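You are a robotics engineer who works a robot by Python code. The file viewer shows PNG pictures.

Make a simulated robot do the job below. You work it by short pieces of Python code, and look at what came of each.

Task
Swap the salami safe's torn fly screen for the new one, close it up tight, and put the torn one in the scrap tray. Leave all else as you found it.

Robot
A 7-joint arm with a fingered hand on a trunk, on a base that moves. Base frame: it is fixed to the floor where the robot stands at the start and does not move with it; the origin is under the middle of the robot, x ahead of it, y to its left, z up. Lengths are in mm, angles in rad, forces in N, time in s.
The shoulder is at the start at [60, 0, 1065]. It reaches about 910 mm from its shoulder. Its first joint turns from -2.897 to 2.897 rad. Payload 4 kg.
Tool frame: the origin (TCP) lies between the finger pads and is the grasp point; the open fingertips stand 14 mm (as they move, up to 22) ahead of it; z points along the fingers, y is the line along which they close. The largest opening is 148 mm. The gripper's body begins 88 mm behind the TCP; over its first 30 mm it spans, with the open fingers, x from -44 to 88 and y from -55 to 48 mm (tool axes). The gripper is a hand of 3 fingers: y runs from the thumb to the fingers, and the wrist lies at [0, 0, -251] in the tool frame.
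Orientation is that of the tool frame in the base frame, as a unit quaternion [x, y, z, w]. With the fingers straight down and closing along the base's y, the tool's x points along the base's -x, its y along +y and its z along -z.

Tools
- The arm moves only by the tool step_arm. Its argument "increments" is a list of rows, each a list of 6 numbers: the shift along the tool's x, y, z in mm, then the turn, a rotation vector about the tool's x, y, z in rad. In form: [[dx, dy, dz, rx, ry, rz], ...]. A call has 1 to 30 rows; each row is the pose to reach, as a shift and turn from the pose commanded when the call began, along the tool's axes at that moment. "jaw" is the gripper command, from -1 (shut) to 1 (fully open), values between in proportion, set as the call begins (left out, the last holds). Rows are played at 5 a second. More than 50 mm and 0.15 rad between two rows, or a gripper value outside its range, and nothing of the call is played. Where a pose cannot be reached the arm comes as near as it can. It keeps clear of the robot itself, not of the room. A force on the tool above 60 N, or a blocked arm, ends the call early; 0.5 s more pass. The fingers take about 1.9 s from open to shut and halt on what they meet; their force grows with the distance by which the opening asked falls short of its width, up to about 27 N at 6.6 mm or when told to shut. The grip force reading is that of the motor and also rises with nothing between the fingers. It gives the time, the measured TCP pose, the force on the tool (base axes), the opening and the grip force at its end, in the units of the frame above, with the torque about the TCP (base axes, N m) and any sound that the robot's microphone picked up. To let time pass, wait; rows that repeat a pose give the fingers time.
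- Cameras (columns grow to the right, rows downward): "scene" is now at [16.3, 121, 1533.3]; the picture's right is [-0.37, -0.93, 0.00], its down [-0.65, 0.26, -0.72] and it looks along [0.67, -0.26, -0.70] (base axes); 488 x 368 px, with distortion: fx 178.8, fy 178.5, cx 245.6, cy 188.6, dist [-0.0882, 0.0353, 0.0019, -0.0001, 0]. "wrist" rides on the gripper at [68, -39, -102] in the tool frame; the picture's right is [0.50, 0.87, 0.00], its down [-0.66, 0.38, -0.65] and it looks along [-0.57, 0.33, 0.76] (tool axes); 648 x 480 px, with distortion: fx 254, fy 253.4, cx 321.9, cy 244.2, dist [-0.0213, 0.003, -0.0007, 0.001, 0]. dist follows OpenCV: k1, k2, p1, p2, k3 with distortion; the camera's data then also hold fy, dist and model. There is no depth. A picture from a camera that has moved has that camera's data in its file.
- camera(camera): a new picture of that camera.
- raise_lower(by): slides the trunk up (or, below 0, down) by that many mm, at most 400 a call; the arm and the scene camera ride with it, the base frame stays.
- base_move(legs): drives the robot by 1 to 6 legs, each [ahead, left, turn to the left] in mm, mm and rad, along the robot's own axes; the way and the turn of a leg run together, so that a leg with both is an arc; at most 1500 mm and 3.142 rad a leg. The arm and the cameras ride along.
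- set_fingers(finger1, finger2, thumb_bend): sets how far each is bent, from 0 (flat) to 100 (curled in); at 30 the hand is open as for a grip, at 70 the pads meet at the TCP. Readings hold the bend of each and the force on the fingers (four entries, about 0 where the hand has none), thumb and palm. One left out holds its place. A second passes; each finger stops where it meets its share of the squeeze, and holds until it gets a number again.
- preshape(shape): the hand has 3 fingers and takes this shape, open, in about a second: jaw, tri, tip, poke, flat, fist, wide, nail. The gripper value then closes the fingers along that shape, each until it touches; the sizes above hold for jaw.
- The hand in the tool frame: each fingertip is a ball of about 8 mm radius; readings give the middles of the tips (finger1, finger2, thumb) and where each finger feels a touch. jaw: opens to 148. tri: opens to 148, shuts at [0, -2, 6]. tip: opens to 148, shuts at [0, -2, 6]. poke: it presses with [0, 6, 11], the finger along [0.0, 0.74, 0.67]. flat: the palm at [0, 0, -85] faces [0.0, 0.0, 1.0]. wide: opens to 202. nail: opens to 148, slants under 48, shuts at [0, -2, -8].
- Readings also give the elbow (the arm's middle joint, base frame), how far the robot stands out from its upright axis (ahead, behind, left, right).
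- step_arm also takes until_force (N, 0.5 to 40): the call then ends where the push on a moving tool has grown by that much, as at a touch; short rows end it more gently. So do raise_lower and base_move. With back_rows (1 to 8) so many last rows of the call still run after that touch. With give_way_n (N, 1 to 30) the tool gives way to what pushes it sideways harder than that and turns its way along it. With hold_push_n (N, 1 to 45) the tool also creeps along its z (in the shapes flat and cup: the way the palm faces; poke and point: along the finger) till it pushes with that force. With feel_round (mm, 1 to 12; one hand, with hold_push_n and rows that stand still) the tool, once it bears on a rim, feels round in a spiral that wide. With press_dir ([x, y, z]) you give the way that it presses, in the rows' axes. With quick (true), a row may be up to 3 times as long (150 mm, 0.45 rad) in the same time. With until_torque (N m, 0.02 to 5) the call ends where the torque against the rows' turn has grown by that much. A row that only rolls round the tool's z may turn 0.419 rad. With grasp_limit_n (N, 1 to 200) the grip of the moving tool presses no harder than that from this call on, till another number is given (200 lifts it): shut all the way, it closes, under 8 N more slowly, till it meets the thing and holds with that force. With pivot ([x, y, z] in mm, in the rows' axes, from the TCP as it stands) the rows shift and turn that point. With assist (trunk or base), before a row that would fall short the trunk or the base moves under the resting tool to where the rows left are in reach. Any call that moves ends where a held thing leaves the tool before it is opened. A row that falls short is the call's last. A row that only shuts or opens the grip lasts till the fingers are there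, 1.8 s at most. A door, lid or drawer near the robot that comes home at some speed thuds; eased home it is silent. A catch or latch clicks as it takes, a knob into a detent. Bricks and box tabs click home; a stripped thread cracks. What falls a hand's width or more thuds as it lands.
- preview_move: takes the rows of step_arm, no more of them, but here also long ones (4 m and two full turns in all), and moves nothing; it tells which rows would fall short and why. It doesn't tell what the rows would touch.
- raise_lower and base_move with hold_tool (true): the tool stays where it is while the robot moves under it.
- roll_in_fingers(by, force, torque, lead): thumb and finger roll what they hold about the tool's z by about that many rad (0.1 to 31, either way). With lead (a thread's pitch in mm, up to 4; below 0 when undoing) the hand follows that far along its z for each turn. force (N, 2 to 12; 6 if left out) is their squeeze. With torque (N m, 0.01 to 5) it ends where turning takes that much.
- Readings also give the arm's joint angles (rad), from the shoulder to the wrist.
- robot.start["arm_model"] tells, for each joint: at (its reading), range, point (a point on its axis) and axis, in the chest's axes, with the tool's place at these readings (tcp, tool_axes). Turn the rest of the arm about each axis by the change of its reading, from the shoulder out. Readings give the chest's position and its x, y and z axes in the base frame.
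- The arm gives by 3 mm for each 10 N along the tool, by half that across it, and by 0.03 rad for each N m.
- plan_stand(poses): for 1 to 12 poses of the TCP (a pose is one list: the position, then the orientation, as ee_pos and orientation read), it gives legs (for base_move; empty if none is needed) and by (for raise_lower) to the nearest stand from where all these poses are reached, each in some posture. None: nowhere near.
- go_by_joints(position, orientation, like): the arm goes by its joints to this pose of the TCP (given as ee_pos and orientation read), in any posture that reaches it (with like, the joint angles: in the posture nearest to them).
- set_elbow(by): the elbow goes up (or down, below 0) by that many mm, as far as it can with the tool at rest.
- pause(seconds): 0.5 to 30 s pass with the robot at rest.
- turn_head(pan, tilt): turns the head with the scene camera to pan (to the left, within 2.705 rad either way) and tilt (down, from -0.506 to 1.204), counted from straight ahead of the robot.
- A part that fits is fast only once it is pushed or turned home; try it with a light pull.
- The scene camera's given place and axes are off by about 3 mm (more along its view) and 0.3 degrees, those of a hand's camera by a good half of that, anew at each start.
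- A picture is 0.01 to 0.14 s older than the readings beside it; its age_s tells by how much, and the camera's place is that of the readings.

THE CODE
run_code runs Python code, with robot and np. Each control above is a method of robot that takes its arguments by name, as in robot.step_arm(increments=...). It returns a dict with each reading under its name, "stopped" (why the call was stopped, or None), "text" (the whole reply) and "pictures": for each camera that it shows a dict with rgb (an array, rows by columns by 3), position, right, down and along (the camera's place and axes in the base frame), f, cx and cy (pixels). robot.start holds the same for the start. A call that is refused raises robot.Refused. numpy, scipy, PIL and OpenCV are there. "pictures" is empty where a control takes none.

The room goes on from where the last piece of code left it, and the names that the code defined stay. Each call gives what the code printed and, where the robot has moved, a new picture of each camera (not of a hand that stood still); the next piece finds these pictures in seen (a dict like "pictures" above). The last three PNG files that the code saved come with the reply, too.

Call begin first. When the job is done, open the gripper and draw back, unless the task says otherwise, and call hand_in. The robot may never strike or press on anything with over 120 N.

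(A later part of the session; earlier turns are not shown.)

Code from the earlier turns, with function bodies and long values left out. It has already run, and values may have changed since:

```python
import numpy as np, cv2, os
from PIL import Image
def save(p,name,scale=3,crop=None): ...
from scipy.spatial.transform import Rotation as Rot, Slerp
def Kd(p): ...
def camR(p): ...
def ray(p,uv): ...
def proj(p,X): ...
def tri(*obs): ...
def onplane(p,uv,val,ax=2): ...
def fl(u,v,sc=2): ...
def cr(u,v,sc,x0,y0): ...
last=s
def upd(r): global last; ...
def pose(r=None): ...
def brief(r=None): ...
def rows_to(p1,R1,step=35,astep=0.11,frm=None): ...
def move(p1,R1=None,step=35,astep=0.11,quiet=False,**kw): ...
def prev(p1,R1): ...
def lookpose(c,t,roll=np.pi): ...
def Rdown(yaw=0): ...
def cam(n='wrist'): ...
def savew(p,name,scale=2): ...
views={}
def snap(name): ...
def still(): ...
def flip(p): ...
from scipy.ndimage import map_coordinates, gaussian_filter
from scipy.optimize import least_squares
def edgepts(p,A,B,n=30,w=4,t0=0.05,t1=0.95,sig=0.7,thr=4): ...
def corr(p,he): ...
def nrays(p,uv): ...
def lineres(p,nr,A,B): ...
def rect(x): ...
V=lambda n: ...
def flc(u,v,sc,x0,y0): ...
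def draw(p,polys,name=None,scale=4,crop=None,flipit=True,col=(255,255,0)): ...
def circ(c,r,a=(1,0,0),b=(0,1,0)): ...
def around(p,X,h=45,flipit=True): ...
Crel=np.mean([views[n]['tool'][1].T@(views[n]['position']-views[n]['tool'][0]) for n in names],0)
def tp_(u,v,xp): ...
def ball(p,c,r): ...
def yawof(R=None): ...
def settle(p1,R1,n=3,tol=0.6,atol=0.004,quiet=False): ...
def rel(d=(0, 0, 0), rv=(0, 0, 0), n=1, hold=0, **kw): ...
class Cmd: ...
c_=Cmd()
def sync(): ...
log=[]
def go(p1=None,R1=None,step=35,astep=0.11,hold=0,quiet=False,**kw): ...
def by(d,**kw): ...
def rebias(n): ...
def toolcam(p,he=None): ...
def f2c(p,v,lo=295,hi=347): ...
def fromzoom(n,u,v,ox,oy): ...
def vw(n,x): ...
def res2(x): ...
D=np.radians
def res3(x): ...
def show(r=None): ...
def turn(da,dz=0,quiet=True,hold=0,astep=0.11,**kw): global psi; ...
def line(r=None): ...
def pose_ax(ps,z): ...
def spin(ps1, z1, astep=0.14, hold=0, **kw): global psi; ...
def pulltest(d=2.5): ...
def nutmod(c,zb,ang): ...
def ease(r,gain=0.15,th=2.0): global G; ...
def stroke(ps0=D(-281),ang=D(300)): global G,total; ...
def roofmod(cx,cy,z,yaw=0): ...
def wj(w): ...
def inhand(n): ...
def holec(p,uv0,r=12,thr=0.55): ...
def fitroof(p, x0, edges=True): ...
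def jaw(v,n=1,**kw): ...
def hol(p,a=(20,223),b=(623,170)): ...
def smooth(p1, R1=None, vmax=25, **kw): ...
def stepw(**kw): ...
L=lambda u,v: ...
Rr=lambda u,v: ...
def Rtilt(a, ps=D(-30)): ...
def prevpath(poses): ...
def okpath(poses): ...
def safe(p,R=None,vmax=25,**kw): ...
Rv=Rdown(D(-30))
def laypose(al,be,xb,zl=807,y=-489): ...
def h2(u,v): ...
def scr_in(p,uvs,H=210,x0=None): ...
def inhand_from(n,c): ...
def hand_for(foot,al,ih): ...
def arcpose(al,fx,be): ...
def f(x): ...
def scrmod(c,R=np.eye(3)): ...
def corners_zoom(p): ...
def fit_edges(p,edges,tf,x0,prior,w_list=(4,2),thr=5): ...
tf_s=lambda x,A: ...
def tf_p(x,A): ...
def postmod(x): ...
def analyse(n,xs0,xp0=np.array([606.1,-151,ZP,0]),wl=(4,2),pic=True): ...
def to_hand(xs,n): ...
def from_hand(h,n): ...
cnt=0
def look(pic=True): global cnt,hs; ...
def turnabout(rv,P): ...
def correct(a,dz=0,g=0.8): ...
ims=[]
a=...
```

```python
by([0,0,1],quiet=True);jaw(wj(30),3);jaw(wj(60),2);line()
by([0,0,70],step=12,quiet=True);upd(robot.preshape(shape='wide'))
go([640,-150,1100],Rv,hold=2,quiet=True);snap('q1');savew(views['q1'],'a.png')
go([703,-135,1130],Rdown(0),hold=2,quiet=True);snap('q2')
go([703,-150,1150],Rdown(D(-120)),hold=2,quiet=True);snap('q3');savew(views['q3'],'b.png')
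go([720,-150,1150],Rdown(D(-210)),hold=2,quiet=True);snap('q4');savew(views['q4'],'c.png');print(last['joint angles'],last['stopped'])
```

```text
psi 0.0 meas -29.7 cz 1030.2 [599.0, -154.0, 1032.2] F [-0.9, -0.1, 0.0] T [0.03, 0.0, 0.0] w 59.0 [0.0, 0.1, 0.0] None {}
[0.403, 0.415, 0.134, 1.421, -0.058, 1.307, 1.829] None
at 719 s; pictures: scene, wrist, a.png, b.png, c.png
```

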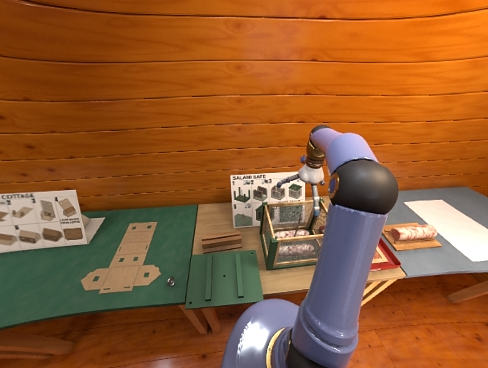

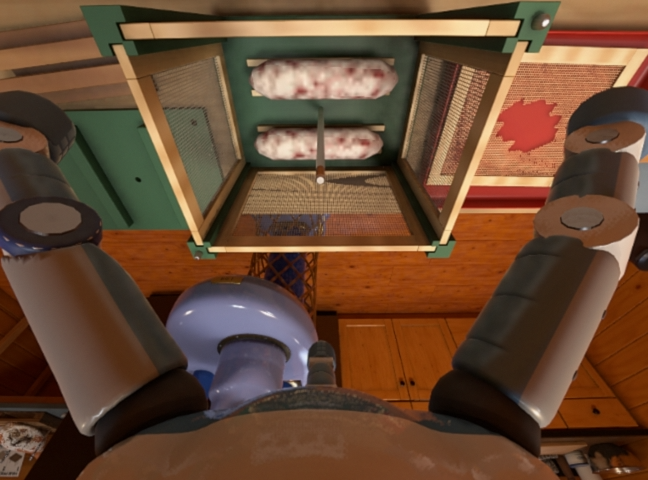

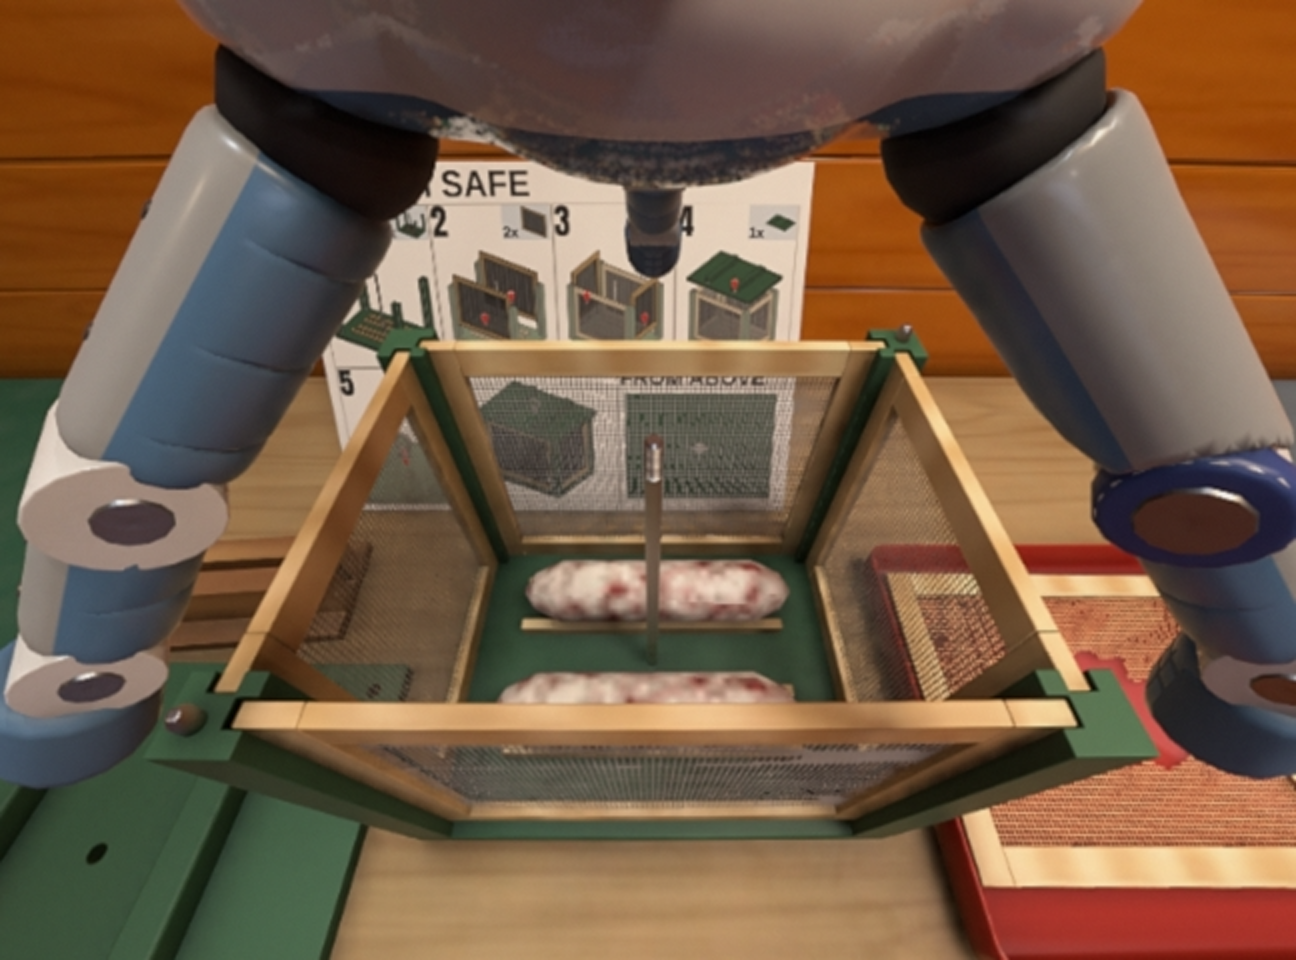

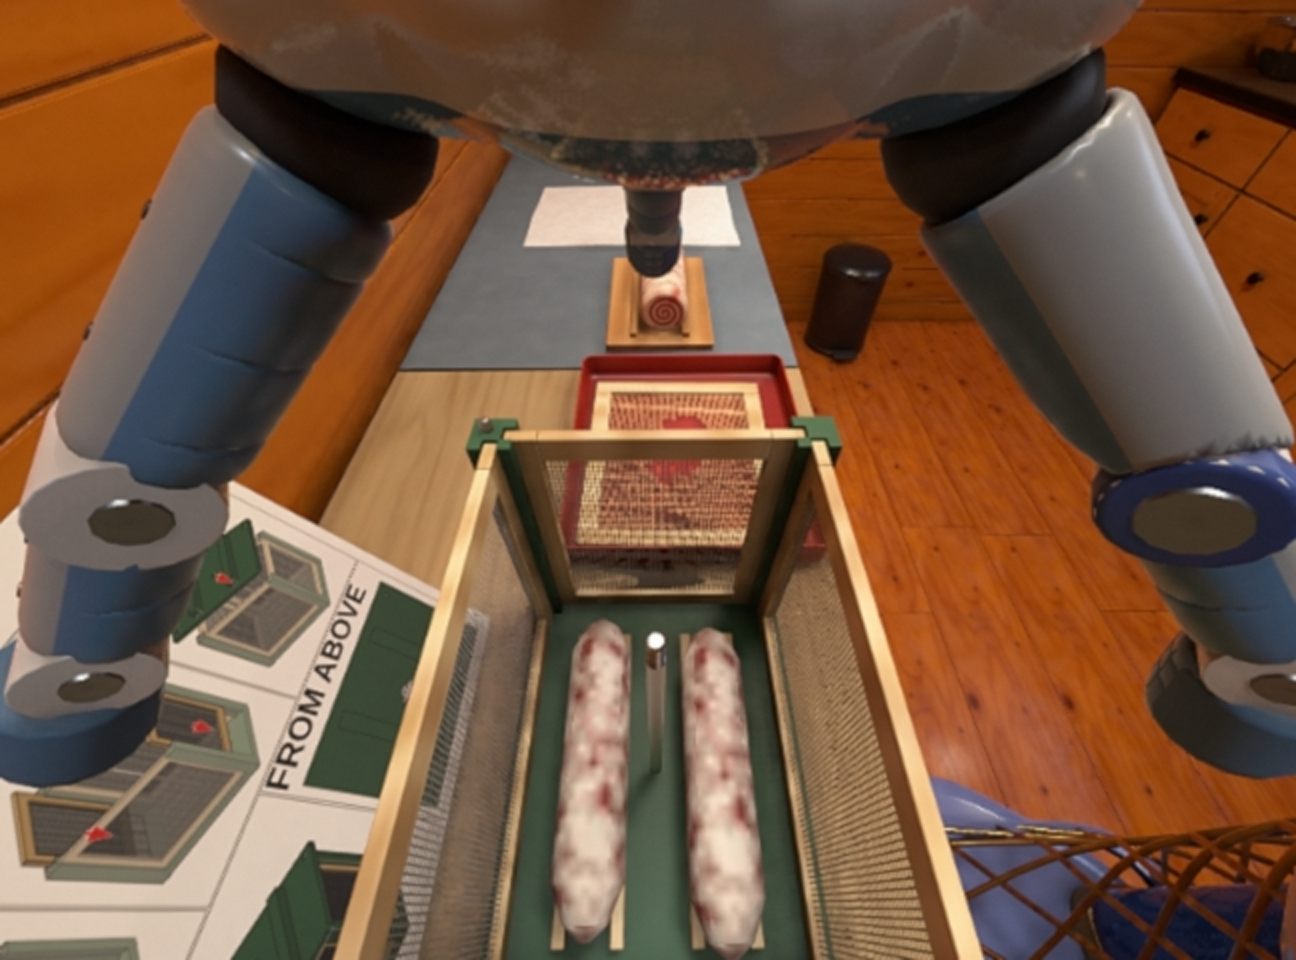

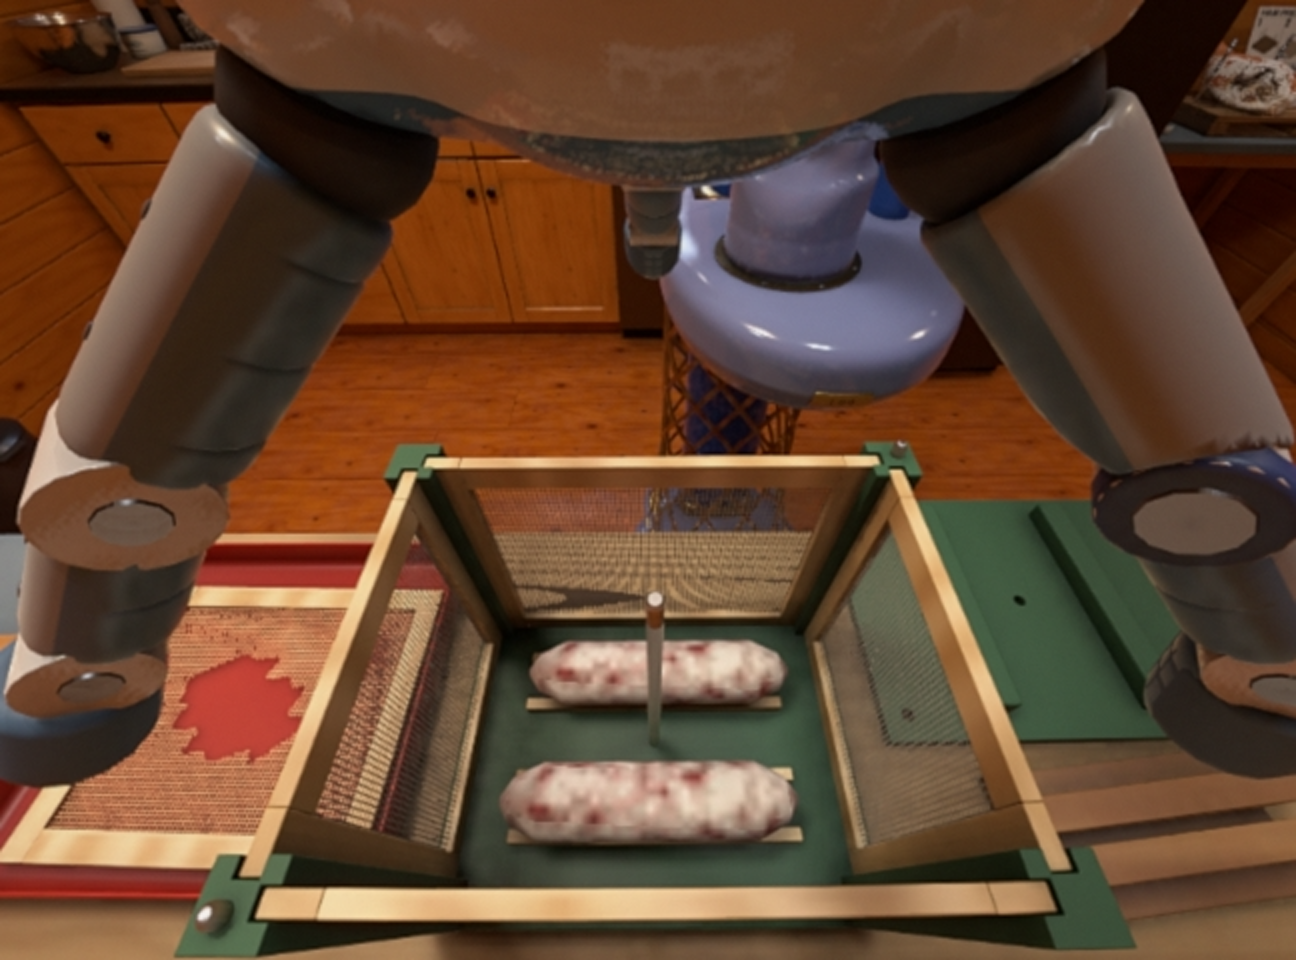

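```python
print('rod',tri((V('q1'),fl(653.5,441)),(V('q3'),fl(655.5,640)),(V('q4'),fl(655,599))))
print('rod old',tri((V('pm'),fl(654,417)),(V('o1'),fl(654,569)),(V('o2'),fl(652,681))))
# outer edges of all four post tops, origin at the safe's middle
def allposts(hx):
    E=[]
    for sx in(1,-1):
        for sy in(1,-1):
            E+=[((sx*hx,sy*128,0),(sx*hx,sy*146,0),8),((sx*(hx-3),sy*149.3,0),(sx*(hx-21),sy*149.3,0),8)]
    return E
for n in ['q1','q2','q3','q4','o1','pm']:
    xx,rr=fit_edges(V(n),allposts(109.3),tf_p,np.array([703,-150,1041,0.]),np.array([3,3,3,.02]),(4,2))
    print(n,xx[:3],np.degrees(xx[3]).round(2),rr)
def safemod(xx):
    m=[]
    for sx in(1,-1):
        for sy in(1,-1): m.append(np.array([tf_p(xx,(sx*a,sy*b,0)) for a,b in[(109.3,124.2),(109.3,149.3),(84.3,149.3)]]))
    return m+[circ(tf_p(xx,(0,0,21)),4),circ(tf_p(xx,(-100,140,0)),3.5),circ(tf_p(xx,(100,-140,0)),3.5)]
draw(V('q2'),safemod(np.array([703,-150,1041,0.])),'a.png',2)
```

```text
rod (array([ 701.99, -149.35, 1061.17]), array([0.05, 0.3 , 0.3 ]))
rod old (array([ 701.41, -150.2 , 1061.62]), array([0.23, 0.76, 0.61]))
q1 [ 702.55 -149.09 1040.45] 0.19 [(4, 0.23), (8, -0.32), (6, 0.38), (8, 0.01), (8, -0.05), (7, -0.48), (8, -0.1), (8, 0.02)]
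q2 [ 703.09 -148.44 1041.01] 0.03 [(8, 0.03), (8, -0.59), (7, 0.01), (8, 0.01), (8, -0.02), (8, -0.06)]
q3 [ 702.31 -148.9  1040.24] -0.12 [(8, 0.01), (6, 0.03), (8, -0.0), (7, 0.04)]
q4 [ 702.22 -149.46 1040.97] 0.07 [(8, 0.05), (8, -0.01), (8, 0.12), (8, 0.02), (8, 0.03), (8, 0.08), (8, 0.05)]
o1 [ 702.14 -149.84 1040.02] 0.17 [(8, -0.09), (8, -0.02), (7, 0.23), (8, 0.08), (8, 0.06), (8, -0.06), (6, 0.01), (8, 0.21)]
pm [ 702.45 -150.1  1040.27] 0.08 [(7, 0.04), (8, -0.02), (8, -0.0), (8, 0.02), (6, -0.01), (1, 0.64), (7, -0.03), (2, 0.06)]
at 719 s; pictures: a.png
```

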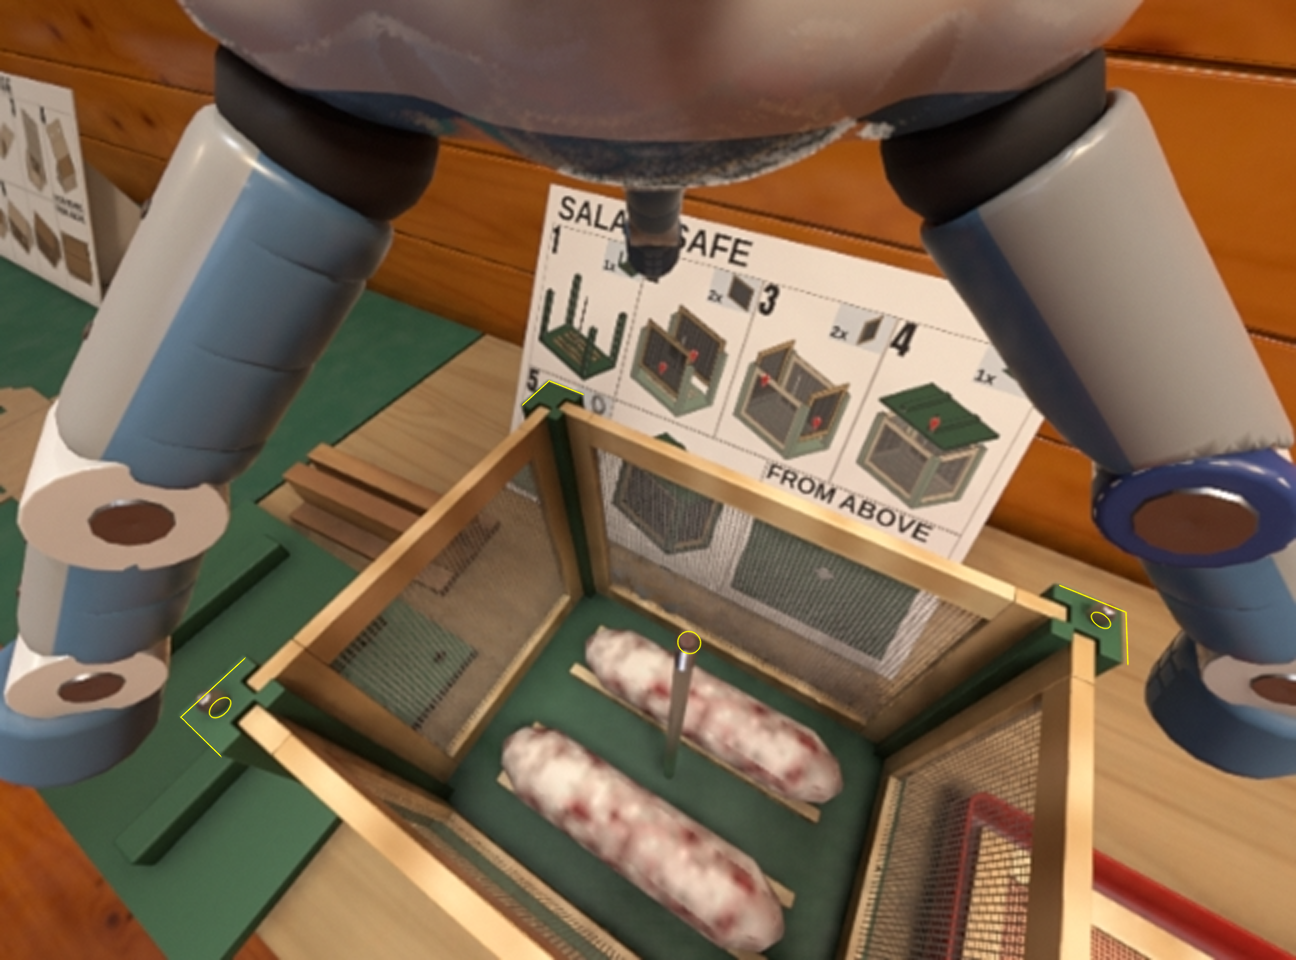

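```python
RD=np.array([119.5,159.2,100.,140.])
def roofE(d): return [((-d[0],d[1]-5,0),(-d[0],-d[1]+5,0),60),((d[0],d[1]-5,0),(d[0],-d[1]+5,0),60),((d[0]-5,d[1],0),(-d[0]+5,d[1],0),50),((d[0]-5,-d[1],0),(-d[0]+5,-d[1],0),50)]
def roofH(d): return [(0,0,0),(-d[2],d[3],0),(d[2],-d[3],0)]
def fingermask(p,uv):
    # true where a point is hidden by the hand (rough, for the spread grip)
    u,v=uv[:,0],uv[:,1]
    m=(v>365)|((abs(u-321)<24)&(v>270))
    for poly in ([(45,190),(150,135),(235,135),(240,185),(172,240),(215,400),(80,440),(48,260)],[(400,135),(480,125),(582,195),(582,260),(555,440),(425,400),(470,235),(400,185)]):
        m|=np.array([cv2.pointPolygonTest(np.array(poly,np.int32),(float(a),float(b)),False)>=0 for a,b in uv],bool)
    return m
def holepts(p,c,R,r=5.25,w=3):
    pts=[]
    for t in np.linspace(0,2*np.pi,24,endpoint=False):
        e=np.array([np.cos(t),np.sin(t),0]);tt=np.array([-np.sin(t),np.cos(t),0])
        A=c+R@(e*r);q=edgepts(p,A,A+R@tt*0.5,n=1,w=w,t0=0,t1=0,sig=0.5,thr=4)
        if len(q): pts.append(q[0])
    return np.array(pts).reshape(-1,2)
def roof_obs(p,x,d,w,centre=True):
    R=Rot.from_rotvec(x[3:6]).as_matrix();eo=[];ho=[]
    for i,(A,B,n) in enumerate(roofE(d)):
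        mid=tf_s(x,(np.array(A)+B)/2)
        if (p['position']-mid)@(mid-x[:3])>0: continue
        pts=edgepts(p,tf_s(x,A),tf_s(x,B),n=n,w=w,t0=0,t1=1,sig=0.5,thr=8)
        if len(pts): pts=pts[~fingermask(p,pts)]
        if len(pts)>2: eo.append((i,nrays(p,pts)))
    for i,hc in enumerate(roofH(d)):
        if i==0 and not centre: continue
        c=tf_s(x,hc);u=proj(p,c)
        if not(8<u[0,0]<640 and 8<u[0,1]<470) or fingermask(p,u)[0]: continue
        pts=holepts(p,c,R,w=min(w,4))
        if len(pts)>8: ho.append((i,nrays(p,pts)))
    return eo,ho
def roof_res(p,x,d,eo,ho,rh=5.25):
    E=roofE(d);Hs=roofH(d);R=Rot.from_rotvec(x[3:6]).as_matrix();r=[]
    for i,nr in eo: r.append(lineres(p,nr,tf_s(x,E[i][0]),tf_s(x,E[i][1])))
    o=R.T@(p['position']-x[:3])
    for i,nr in ho:
        v=nr@camR(p).T@R;X=o+v*(-o[2]/v[:,2:3]);r.append((np.linalg.norm(X[:,:2]-np.array(Hs[i][:2]),axis=1)-rh)*1.2)
    return np.concatenate(r)
def fit_roof(p,x0,ws=(9,5,3,2),centre=True,level=False):
    x=np.array(x0,float)
    for w in ws:
        eo,ho=roof_obs(p,x,RD,w,centre)
        pr=np.array([5,5,5,1e-4 if level else .03,1e-4 if level else .03,.05])
        o=least_squares(lambda y:np.r_[roof_res(p,y,RD,eo,ho),(y-x0)/pr*0.3],x,loss='cauchy',f_scale=0.3 if w<4 else 1,x_scale=pr);x=o.x
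    return x,eo,ho,np.median(abs(o.fun))
def roofmod6(x):
    d=RD;R=Rot.from_rotvec(x[3:6]).as_matrix()
    return [np.array([tf_s(x,(a*d[0],b*d[1],0)) for a,b in[(-1,1),(-1,-1),(1,-1),(1,1),(-1,1)]])]+[circ((0,0,0),5.25)@R.T+tf_s(x,h) for h in roofH(d)]
cal={'b1':([703,-149.5,1055,0,0,0],False),'g0':([703,-149.5,1055,0,0,0],False),'g5':([581,195,815,0,0,0],True),'g6':([581,195,815,0,0,0],True)}
fits={}
for n,(x0,ce) in cal.items():
    fits[n]=fit_roof(V(n),x0,centre=ce,level=True);print(n,fits[n][0][:3],np.degrees(fits[n][0][3:]),fits[n][3],[(i,len(a)) for i,a in fits[n][1]],[(i,len(a)) for i,a in fits[n][2]])
def fc(y):
    return np.concatenate([roof_res(V(n),np.r_[y[5+4*k:8+4*k],0,0,y[8+4*k]],y[:4],*fits[n][1:3],rh=y[4]) for k,n in enumerate(cal)]+[[(y[1]-159.2)*5]])
o=least_squares(fc,np.r_[RD,5.25,np.concatenate([fits[n][0][[0,1,2,5]] for n in cal])],loss='cauchy',f_scale=0.3);print(o.x[:5],o.x[5:].reshape(-1,4),np.median(abs(o.fun)))
draw(V('g5'),roofmod6(fits['g5'][0]),'a.png',2)
```

```text
b1 [ 702.18 -149.65 1054.19] [-0.    0.    0.12] 0.1974505441880568 [(0, 21), (1, 28), (2, 31), (3, 13)] [(1, 9)]
g0 [ 703.63 -147.62 1055.54] [0.   0.   0.05] 0.16865376496429793 [(0, 12), (1, 32), (2, 17)] [(1, 19), (2, 20)]
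g5 [583.41 196.89 814.56] [ 0. -0. -0.] 0.16459597462192982 [(0, 12), (1, 28), (2, 6)] [(0, 22), (1, 18), (2, 20)]
g6 [584.19 196.57 814.45] [0.   0.   0.05] 0.13811512712061563 [(0, 22), (1, 25), (2, 7), (3, 26)] [(0, 24), (1, 22)]
[119.54 159.2   99.79 139.56   4.97] [[ 702.2  -149.63 1054.17    0.  ]
 [ 703.62 -147.62 1055.54    0.  ]
 [ 583.38  196.86  814.56   -0.  ]
 [ 584.17  196.62  814.46    0.  ]] 0.1520439721857897
at 719 s; pictures: a.png
```

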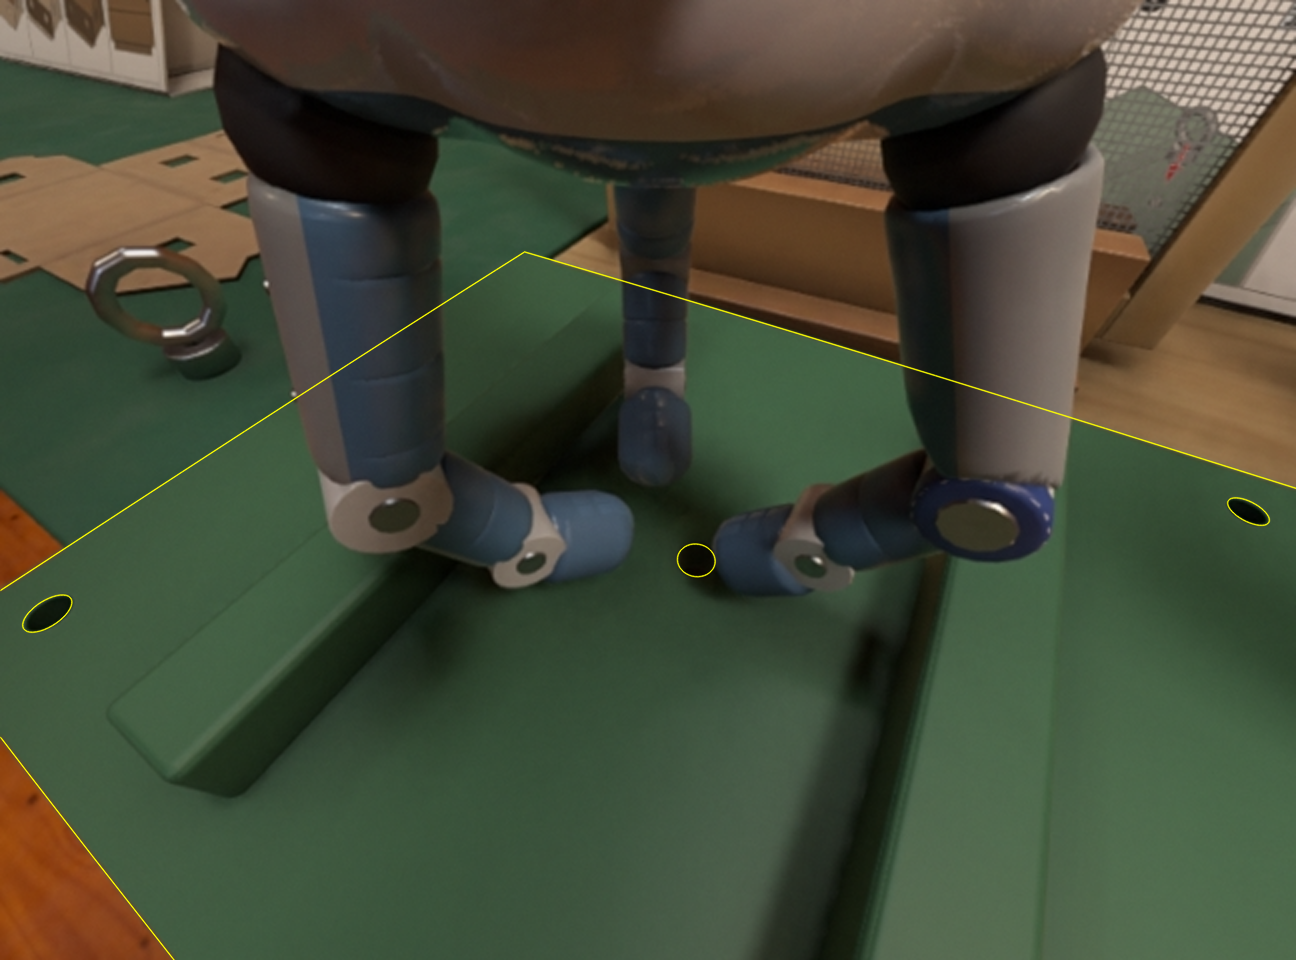

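```python
RD=o.x[:4].copy()
go([690,-150,1180],Rdown(D(-100)),quiet=True);go([660,-150,1180],Rdown(0),quiet=True)
upd(robot.preshape(shape='jaw'));jaw(wj(90),2)
safe([584,212,1150],Rdown(0),vmax=35);safe([584,212,900],Rdown(0),vmax=35);log.clear()
for k in range(5): by([0,0,-8],quiet=True)
rebias(5);go([583.8,211.6,850],Rdown(0),hold=2,quiet=True);snap('k0');line()
f0=fit_roof(V('k0'),[583.8,196.7,814.5,0,0,0],level=True);print(f0[0][:3],np.degrees(f0[0][3:]),f0[3],last['joint angles'],last['elbow'])
```

```text
psi 0.0 meas 0.0 cz 1150.0 [583.2, 211.3, 1149.4] F [-0.1, 0.2, 0.6] T [-0.01, -0.01, 0.01] w 89.0 [0.1, 0.0, 0.0] None {}
psi 0.0 meas 0.0 cz 900.0 [585.7, 210.8, 900.5] F [0.7, -0.2, 1.0] T [-0.03, 0.0, 0.0] w 89.1 [0.0, 0.0, 0.1] None {}
bias [ 1.38 -0.06  0.54] [-0.14 -0.39  0.07]
psi 0.0 meas -0.0 cz 850.0 [583.5, 212.9, 848.8] F [-0.9, 0.0, 1.0] T [-0.03, -0.02, 0.03] w 89.1 [0.1, 0.1, 0.0] None {}
[582.84 197.27 813.96] [ 0.  0. -0.] 0.24793169268781412 [-0.11, 0.794, 0.55, 2.082, -0.866, 0.511, -0.258] [511.7, 46.9, 1369.8]
at 739 s; pictures: scene, wrist
```

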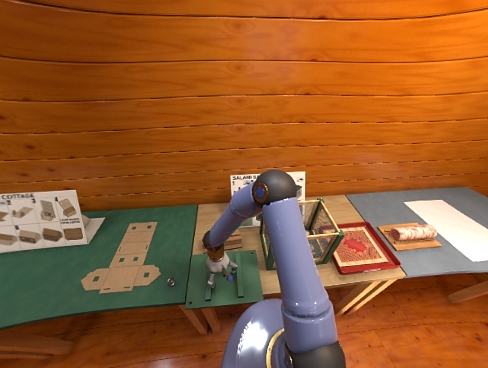

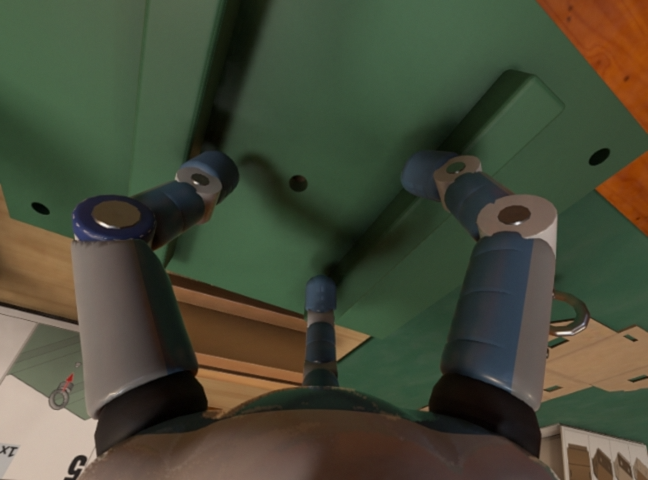

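```python
go([583.4,211.6,831.3],step=5,hold=1,quiet=True);line()
jaw(wj(96),2,grasp_limit_n=200)
for w in (104,110,116): jaw(wj(w),3)
still();line();show()
F=np.array(last['wrist_force']);by([F[0]*.3,F[1]*.4,0],quiet=True)
for k in range(4):
    by([0,0,2.5],quiet=True);line()
upd(robot.pause(seconds=2));line();show();snap('k1')
def rfit(n,h=None,centre=True):
    tp,tR=views[n]['tool']
    x0=np.r_[tp+[0,-14.5,-16.5],0,0,0] if h is None else from_hand(h,n)
    f=fit_roof(V(n),x0,centre=centre);print(n,'roof',f[0][:3],np.degrees(f[0][3:]),round(f[3],2),len(f[2]),'rel',f[0][:3]-V(n)['position']);return f[0]
xr=rfit('k1');hr=to_hand(xr,'k1')
```

```text
psi 0.0 meas -0.0 cz 831.3 [583.0, 212.9, 829.8] F [0.8, 0.1, -0.2] T [0.0, -0.02, -0.01] w 89.1 [0.0, 0.0, 0.0] None {}
psi 0.0 meas -0.0 cz 831.3 [583.8, 212.0, 830.9] F [1.2, 0.7, 1.0] T [-0.05, 0.0, 0.01] w 111.6 [11.4, 11.2, 23.6] None {}
    {'finger forces': [11.4, 11.2, 0.0, 0.1, 23.6, 0.0], 'fingertips': [[56.7, 29.7, 5.7], [-55.9, 30.4, 5.7], [-0.3, -61.4, 6.4]], 'touch': [[59.0, 39.8, -4.9], [-59.7, 40.2, -4.9], [0.6, -69.6, -5.0]]}
psi 0.0 meas 0.0 cz 833.8 [584.2, 211.6, 830.9] F [-0.7, -0.5, -4.8] T [0.08, -0.02, 0.04] w 109.7 [13.8, 13.0, 27.1] None {}
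psi 0.0 meas 0.0 cz 836.3 [584.7, 212.6, 834.9] F [1.5, 0.2, -5.9] T [0.04, 0.02, -0.02] w 109.5 [15.4, 14.3, 29.5] None {}
psi 0.0 meas 0.0 cz 838.8 [585.2, 212.9, 836.5] F [0.0, -0.3, -5.5] T [0.05, -0.03, -0.01] w 109.6 [15.5, 15.2, 30.7] None {}
psi 0.0 meas 0.0 cz 841.3 [584.5, 212.1, 837.7] F [0.2, -0.5, -4.8] T [0.08, -0.01, 0.0] w 110.4 [16.1, 15.7, 31.5] None {}
psi 0.0 meas 0.0 cz 841.3 [584.5, 212.0, 837.6] F [-0.4, 0.4, -5.5] T [0.06, 0.0, 0.01] w 109.8 [16.7, 16.6, 33.0] None {}
    {'finger forces': [16.7, 16.6, 0.0, 0.0, 33.0, 0.0], 'fingertips': [[57.3, 32.7, 5.7], [-56.9, 33.1, 6.1], [0.4, -59.6, 5.1]], 'touch': [[60.3, 41.7, -4.8], [-60.2, 42.2, -4.8], [-0.1, -68.2, -5.3]]}
k1 roof [583.79 198.46 821.45] [ 0.21  0.07 -0.  ] 0.18 3 rel [  68.32   25.64 -121.04]
at 753 s; pictures: scene, wrist
```

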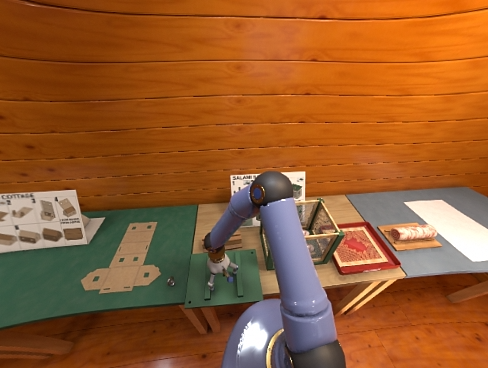

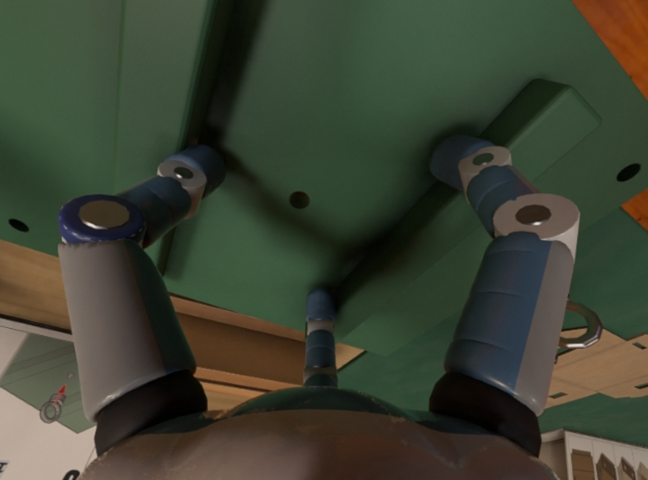

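```python
safe([584,212,1120],vmax=25);show()
safe([701.8,-136,1120],vmax=28);show()
assert last['wrist_force'][2]<-3.5
TGT=np.array([702.3,-149.4]);est=[]
def rlook():
    global hr,cnt
    cnt+=1;n='k%d'%cnt;snap(n);tp,tR=views[n]['tool'];p=V(n)
    f=fit_roof(p,from_hand(hr,n),ws=(5,3,2),centre=c_.p[2]>1088);xr=f[0];hr=to_hand(xr,n)
    tcam=views[n]['position']-tR@Crel       # TCP as the camera's reading has it
    rel_=xr[:3]-tcam                         # roof relative to the TCP
    e=(tcam+tp)/2-c_.p;est.append((e,rel_,xr[3:]))
    print('cz',round(c_.p[2],1),'e',e,'rel',rel_,'rot',np.degrees(xr[3:]),'roof',(tcam+tp)/2+rel_,'F',last['wrist_force'],last['wrist_torque']);return xr
for k in range(5):
    by([0,0,-3],quiet=True);rlook()
```

```text
psi 0.0 meas 0.0 cz 1120.0 [584.7, 212.7, 1117.7] F [-0.3, 0.0, -5.8] T [0.07, 0.0, 0.02] w 110.4 [12.7, 18.2, 30.6] None {}
    {'finger forces': [12.7, 18.2, 0.0, 0.1, 30.6, 0.0], 'fingertips': [[58.0, 34.1, 5.5], [-57.4, 33.3, 6.3], [0.4, -59.6, 5.1]], 'touch': [[60.3, 42.1, -2.6], [-59.9, 42.0, -5.7], [0.2, -67.3, -4.6]]}
psi 0.0 meas 0.0 cz 1120.0 [701.9, -137.4, 1116.1] F [0.4, -0.2, -5.5] T [0.08, -0.03, -0.04] w 109.6 [11.6, 15.2, 26.6] None {}
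    {'finger forces': [11.6, 15.2, 0.0, 0.0, 26.6, 0.0], 'fingertips': [[57.1, 33.0, 5.8], [-55.6, 32.5, 6.0], [-0.5, -59.7, 4.8]], 'touch': [[57.8, 41.3, 0.8], [-58.6, 40.9, -4.4], [0.6, -68.4, -4.0]]}
cz 1117.0 e [-0.14 -0.56 -3.82] rel [ -1.99 -14.56 -11.85] rot [-1.5  -0.3  -0.34] roof [ 699.67 -151.12 1101.33] F [0.6, 0.0, -5.5] [0.07, 0.02, 0.01]
cz 1114.0 e [ 0.76 -1.11 -4.92] rel [ -2.84 -15.3  -10.49] rot [-1.87  0.05 -0.53] roof [ 699.71 -152.41 1098.59] F [-0.7, -0.3, -5.3] [0.08, 0.01, 0.0]
cz 1111.0 e [ 0.11 -1.01 -4.07] rel [ -3.19 -15.31  -9.73] rot [-1.89  0.27 -0.69] roof [ 698.72 -152.32 1097.21] F [0.0, -0.2, -5.9] [0.09, 0.0, -0.02]
cz 1108.0 e [ 1.46 -1.11 -4.02] rel [ -0.4  -14.11 -14.81] rot [-1.43 -1.04  0.16] roof [ 702.86 -151.23 1089.17] F [1.0, -0.2, -5.3] [0.11, -0.04, 0.02]
cz 1105.0 e [ 1.31 -0.56 -3.97] rel [ -1.28 -14.84 -14.  ] rot [-1.81 -0.42  0.04] roof [ 701.83 -151.41 1087.03] F [-0.3, -0.4, -5.5] [0.08, 0.0, -0.03]
at 766 s; pictures: scene, wrist
```

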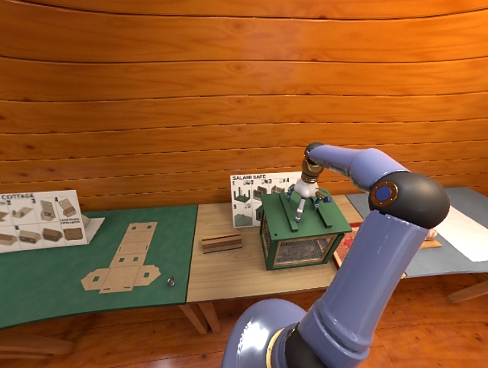

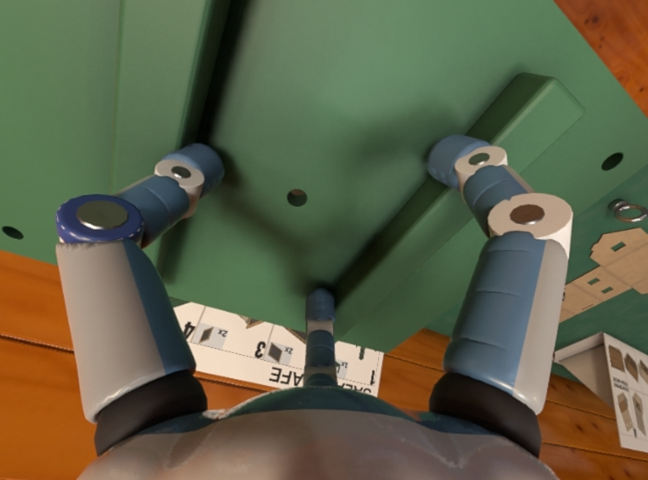

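```python
def holecen(p,uv,r=16):
    im=gaussian_filter(p['rgb'].astype(float)[...,1],0.8);u0,v0=int(round(uv[0])),int(round(uv[1]));x0=max(0,u0-r);y0=max(0,v0-r)
    w=im[y0:v0+r+1,x0:u0+r+1];bg=np.percentile(w,75);m=(w<(bg+w.min())/2).astype(np.uint8)
    nl,lab,st,ce=cv2.connectedComponentsWithStats(m);i=1+np.argmax(st[1:,4]);return ce[i]+[x0,y0]
def fit_roof2(p,x0,centre=True):
    x0=np.array(x0,float);Hs=np.array(roofH(RD),float);ids=[0,1,2] if centre else [1,2]
    uv=np.array([holecen(p,proj(p,tf_s(x0,Hs[i]))[0],r=(14,22,20)[i]) for i in ids])
    pr=np.array([3,3,3,.03,.03,.02])
    o=least_squares(lambda y:np.r_[(proj(p,[tf_s(y,Hs[i]) for i in ids])-uv).ravel(),(y-x0)/pr*0.5],x0,x_scale=pr)
    return fit_roof(p,o.x,ws=(7,4,3,2),centre=centre)
ks=['k%d'%k for k in range(cnt-4,cnt+1)]
for n in ks:
    tp,tR=views[n]['tool'];tcam=views[n]['position']-tR@Crel
    f=fit_roof2(V(n),np.r_[tcam+[0,-14,-17],0,0,0]);xr=f[0];print(n,xr[:3]-tcam,np.degrees(xr[3:]),round(f[3],2),[(i,len(a)) for i,a in f[1]],[(i,len(a)) for i,a in f[2]])
hr=to_hand(xr,n)
draw(V(n),roofmod6(xr),'a.png',2)
```

```text
k12 [  1.81 -13.02 -18.36] [-0.89 -2.28  0.58] 0.09 [(0, 15), (1, 30), (2, 16)] [(0, 24), (1, 22), (2, 17)]
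k13 [  1.83 -13.51 -18.57] [-1.2  -2.45  0.52] 0.14 [(0, 16), (1, 31), (2, 17)] [(0, 24), (1, 24), (2, 18)]
k14 [  1.83 -13.38 -18.54] [-1.13 -2.48  0.5 ] 0.15 [(0, 16), (1, 30), (2, 16)] [(0, 24), (1, 24), (2, 18)]
k15 [  1.73 -13.22 -18.5 ] [-1.15 -2.2   0.53] 0.17 [(0, 15), (1, 28), (2, 16)] [(0, 24), (1, 24), (2, 18)]
k16 [  1.43 -13.8  -18.74] [-1.45 -1.9   0.55] 0.22 [(0, 15), (1, 29), (2, 15)] [(0, 24), (1, 24), (2, 18)]
at 766 s; pictures: a.png
```

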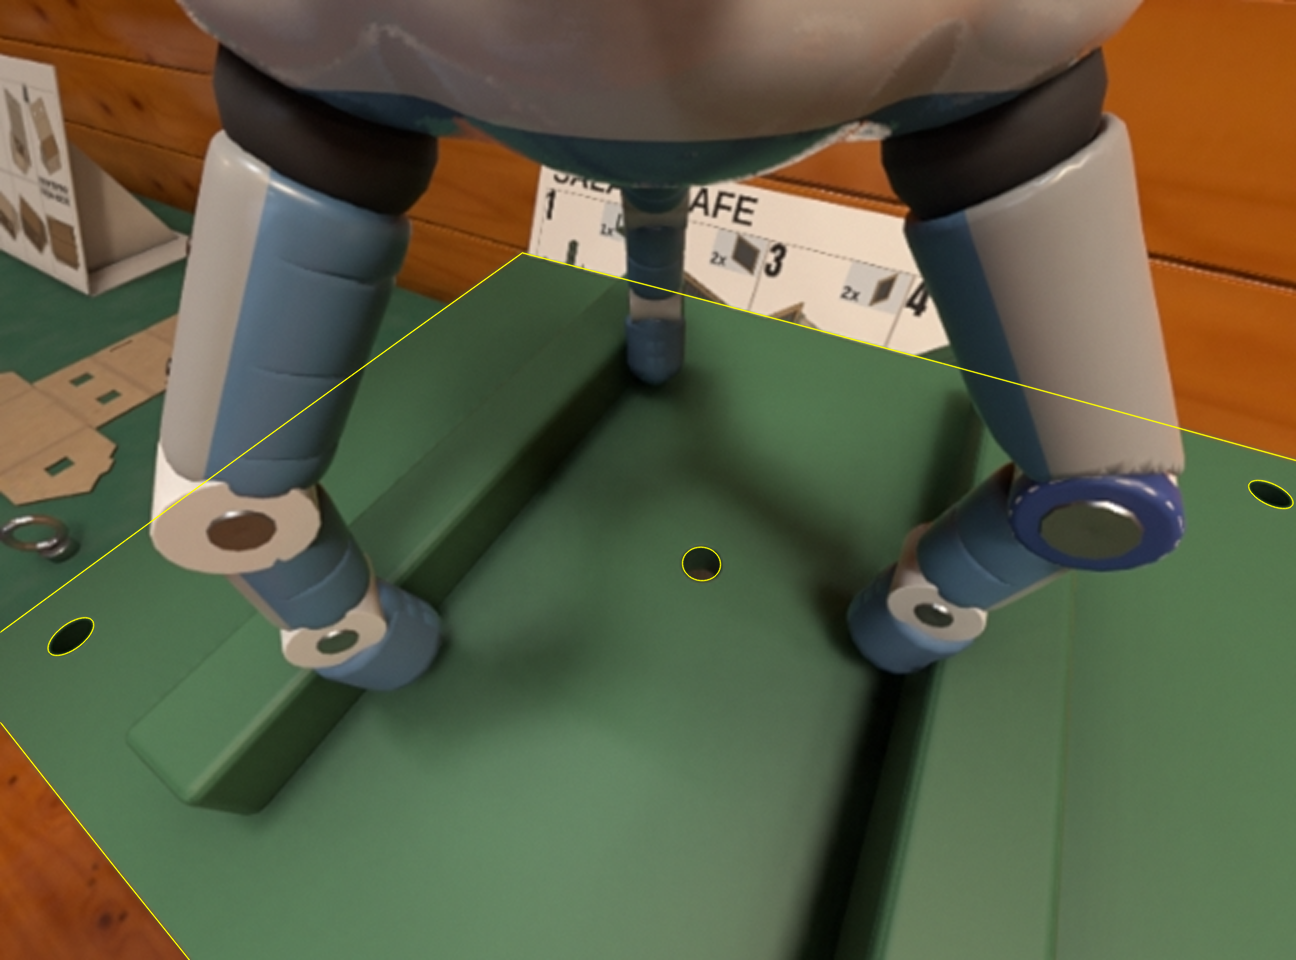

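```python
def rlook(centre=True):
    global hr,cnt
    cnt+=1;n='k%d'%cnt;snap(n);tp,tR=views[n]['tool'];p=V(n)
    f=fit_roof2(p,from_hand(hr,n),centre=centre);xr=f[0];hr=to_hand(xr,n)
    tcam=views[n]['position']-tR@Crel;rel_=xr[:3]-tcam
    e=(tcam+tp)/2-c_.p;est.append((e,rel_,xr[3:]))
    print('cz',round(c_.p[2],1),'e',e,'rel',rel_,'rot',np.degrees(xr[3:]),round(f[3],2),'roof',(tcam+tp)/2+rel_,'F',last['wrist_force'],last['wrist_torque'],last['finger forces'][:2]);return xr
est[-1]=(est[-1][0],np.array([1.43,-13.8,-18.74]),np.radians([-1.45,-1.9,0.55]))
def aim(z,ne=5,level=True):
    e=np.mean([a[0] for a in est[-ne:]],0);rel_,rv=est[-1][1],est[-1][2]
    Q=Rot.from_rotvec([0,0,D(0.07)]).as_matrix()@Rot.from_rotvec(rv).as_matrix().T if level else np.eye(3)
    return np.r_[TGT,z]-Q@rel_-e,Q@c_.R
p1,R1=aim(1083);go(p1,R1,step=3,astep=0.02,hold=1,quiet=True);rlook()
by([0,0,-1.5],quiet=True);rlook();by([0,0,-1.5],quiet=True);rlook()
```

```text
cz 1106.3 e [ 0.99 -0.13 -4.26] rel [  0.6  -13.52 -19.1 ] rot [ 0.23 -0.08  0.13] 0.21 roof [ 702.51 -148.84 1082.92] F [-0.2, 0.2, -5.8] [0.05, 0.0, 0.0] [15.2, 12.0]
cz 1104.8 e [ 0.69 -0.43 -4.26] rel [  0.28 -13.24 -19.33] rot [0.14 0.12 0.39] 0.22 roof [ 701.89 -148.86 1081.18] F [-0.1, 0.0, -4.9] [0.07, 0.02, -0.01] [17.0, 11.3]
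cz 1103.3 e [-0.26 -0.03 -4.46] rel [  0.49 -13.52 -19.16] rot [0.11 0.03 0.24] 0.22 roof [ 701.14 -148.74 1079.65] F [0.4, -0.7, -5.4] [0.05, -0.03, -0.03] [17.4, 10.8]
at 770 s; pictures: scene, wrist
```

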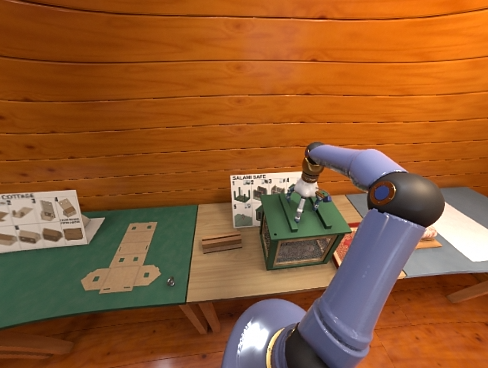

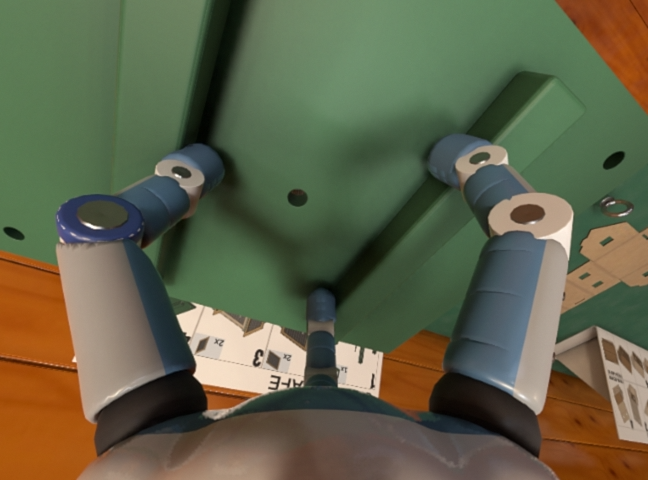

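```python
by([0.3,-0.5,-2],quiet=True);line()
for k in range(8):
    by([0,0,-1.5],quiet=True);line()
    if last['wrist_force'][2]>-3: break
rlook(False);show();draw(V('k%d'%cnt),[],'a.png',8,(300,235,400,325))
```

```text
psi 0.0 meas -0.4 cz 1101.3 [702.4, -135.5, 1096.9] F [-0.2, 0.4, -5.9] T [0.09, -0.02, -0.02] w 110.9 [17.8, 10.9, 28.0] None {}
psi 0.0 meas -0.4 cz 1099.8 [701.7, -136.8, 1095.6] F [-0.2, -0.2, -6.2] T [0.06, 0.0, -0.01] w 109.9 [18.2, 10.5, 28.2] None {}
psi 0.0 meas -0.4 cz 1098.3 [700.3, -137.0, 1093.9] F [-0.3, -0.2, -5.9] T [0.12, 0.02, 0.03] w 109.3 [18.6, 9.7, 27.8] None {}
psi 0.0 meas -0.4 cz 1096.8 [701.4, -134.8, 1092.9] F [-0.3, 0.0, -5.0] T [0.09, -0.01, 0.04] w 110.3 [19.3, 9.5, 28.1] None {}
psi 0.0 meas -0.5 cz 1095.3 [701.6, -135.9, 1091.6] F [1.5, -0.5, -5.6] T [0.09, -0.07, 0.01] w 110.8 [19.6, 9.5, 28.0] None {}
psi 0.0 meas -0.5 cz 1093.8 [702.4, -136.7, 1090.0] F [1.1, 0.3, -5.1] T [0.09, -0.03, 0.0] w 110.8 [19.3, 8.7, 27.3] None {}
psi 0.0 meas -0.5 cz 1092.3 [702.5, -136.7, 1090.0] F [0.3, -0.1, -5.0] T [0.04, 0.01, -0.04] w 110.7 [18.8, 8.9, 27.1] None {}
psi 0.0 meas -0.5 cz 1090.8 [701.2, -135.7, 1087.7] F [0.6, 0.6, -6.2] T [0.1, -0.03, 0.05] w 110.5 [19.5, 8.6, 27.3] None {}
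psi 0.0 meas -0.5 cz 1089.3 [701.5, -137.2, 1085.6] F [-0.3, -0.3, -5.2] T [0.05, -0.03, 0.0] w 109.2 [19.6, 8.6, 27.5] None {}
cz 1089.3 e [ 0.39 -0.95 -3.64] rel [ -0.13 -13.92 -20.34] rot [-0.48  1.31 -0.51] 0.19 roof [ 701.47 -150.56 1065.29] F [-0.3, -0.3, -5.2] [0.05, -0.03, 0.0] [19.6, 8.6]
    {'finger forces': [19.6, 8.6, 0.0, 0.0, 27.5, 0.0], 'fingertips': [[55.6, 33.3, 6.1], [-55.6, 32.2, 6.7], [-0.5, -59.7, 4.8]], 'touch': [[58.0, 41.0, 2.1], [-58.4, 41.5, -1.1], [-0.4, -69.3, -3.6]]}
at 776 s; pictures: scene, wrist, a.png
```

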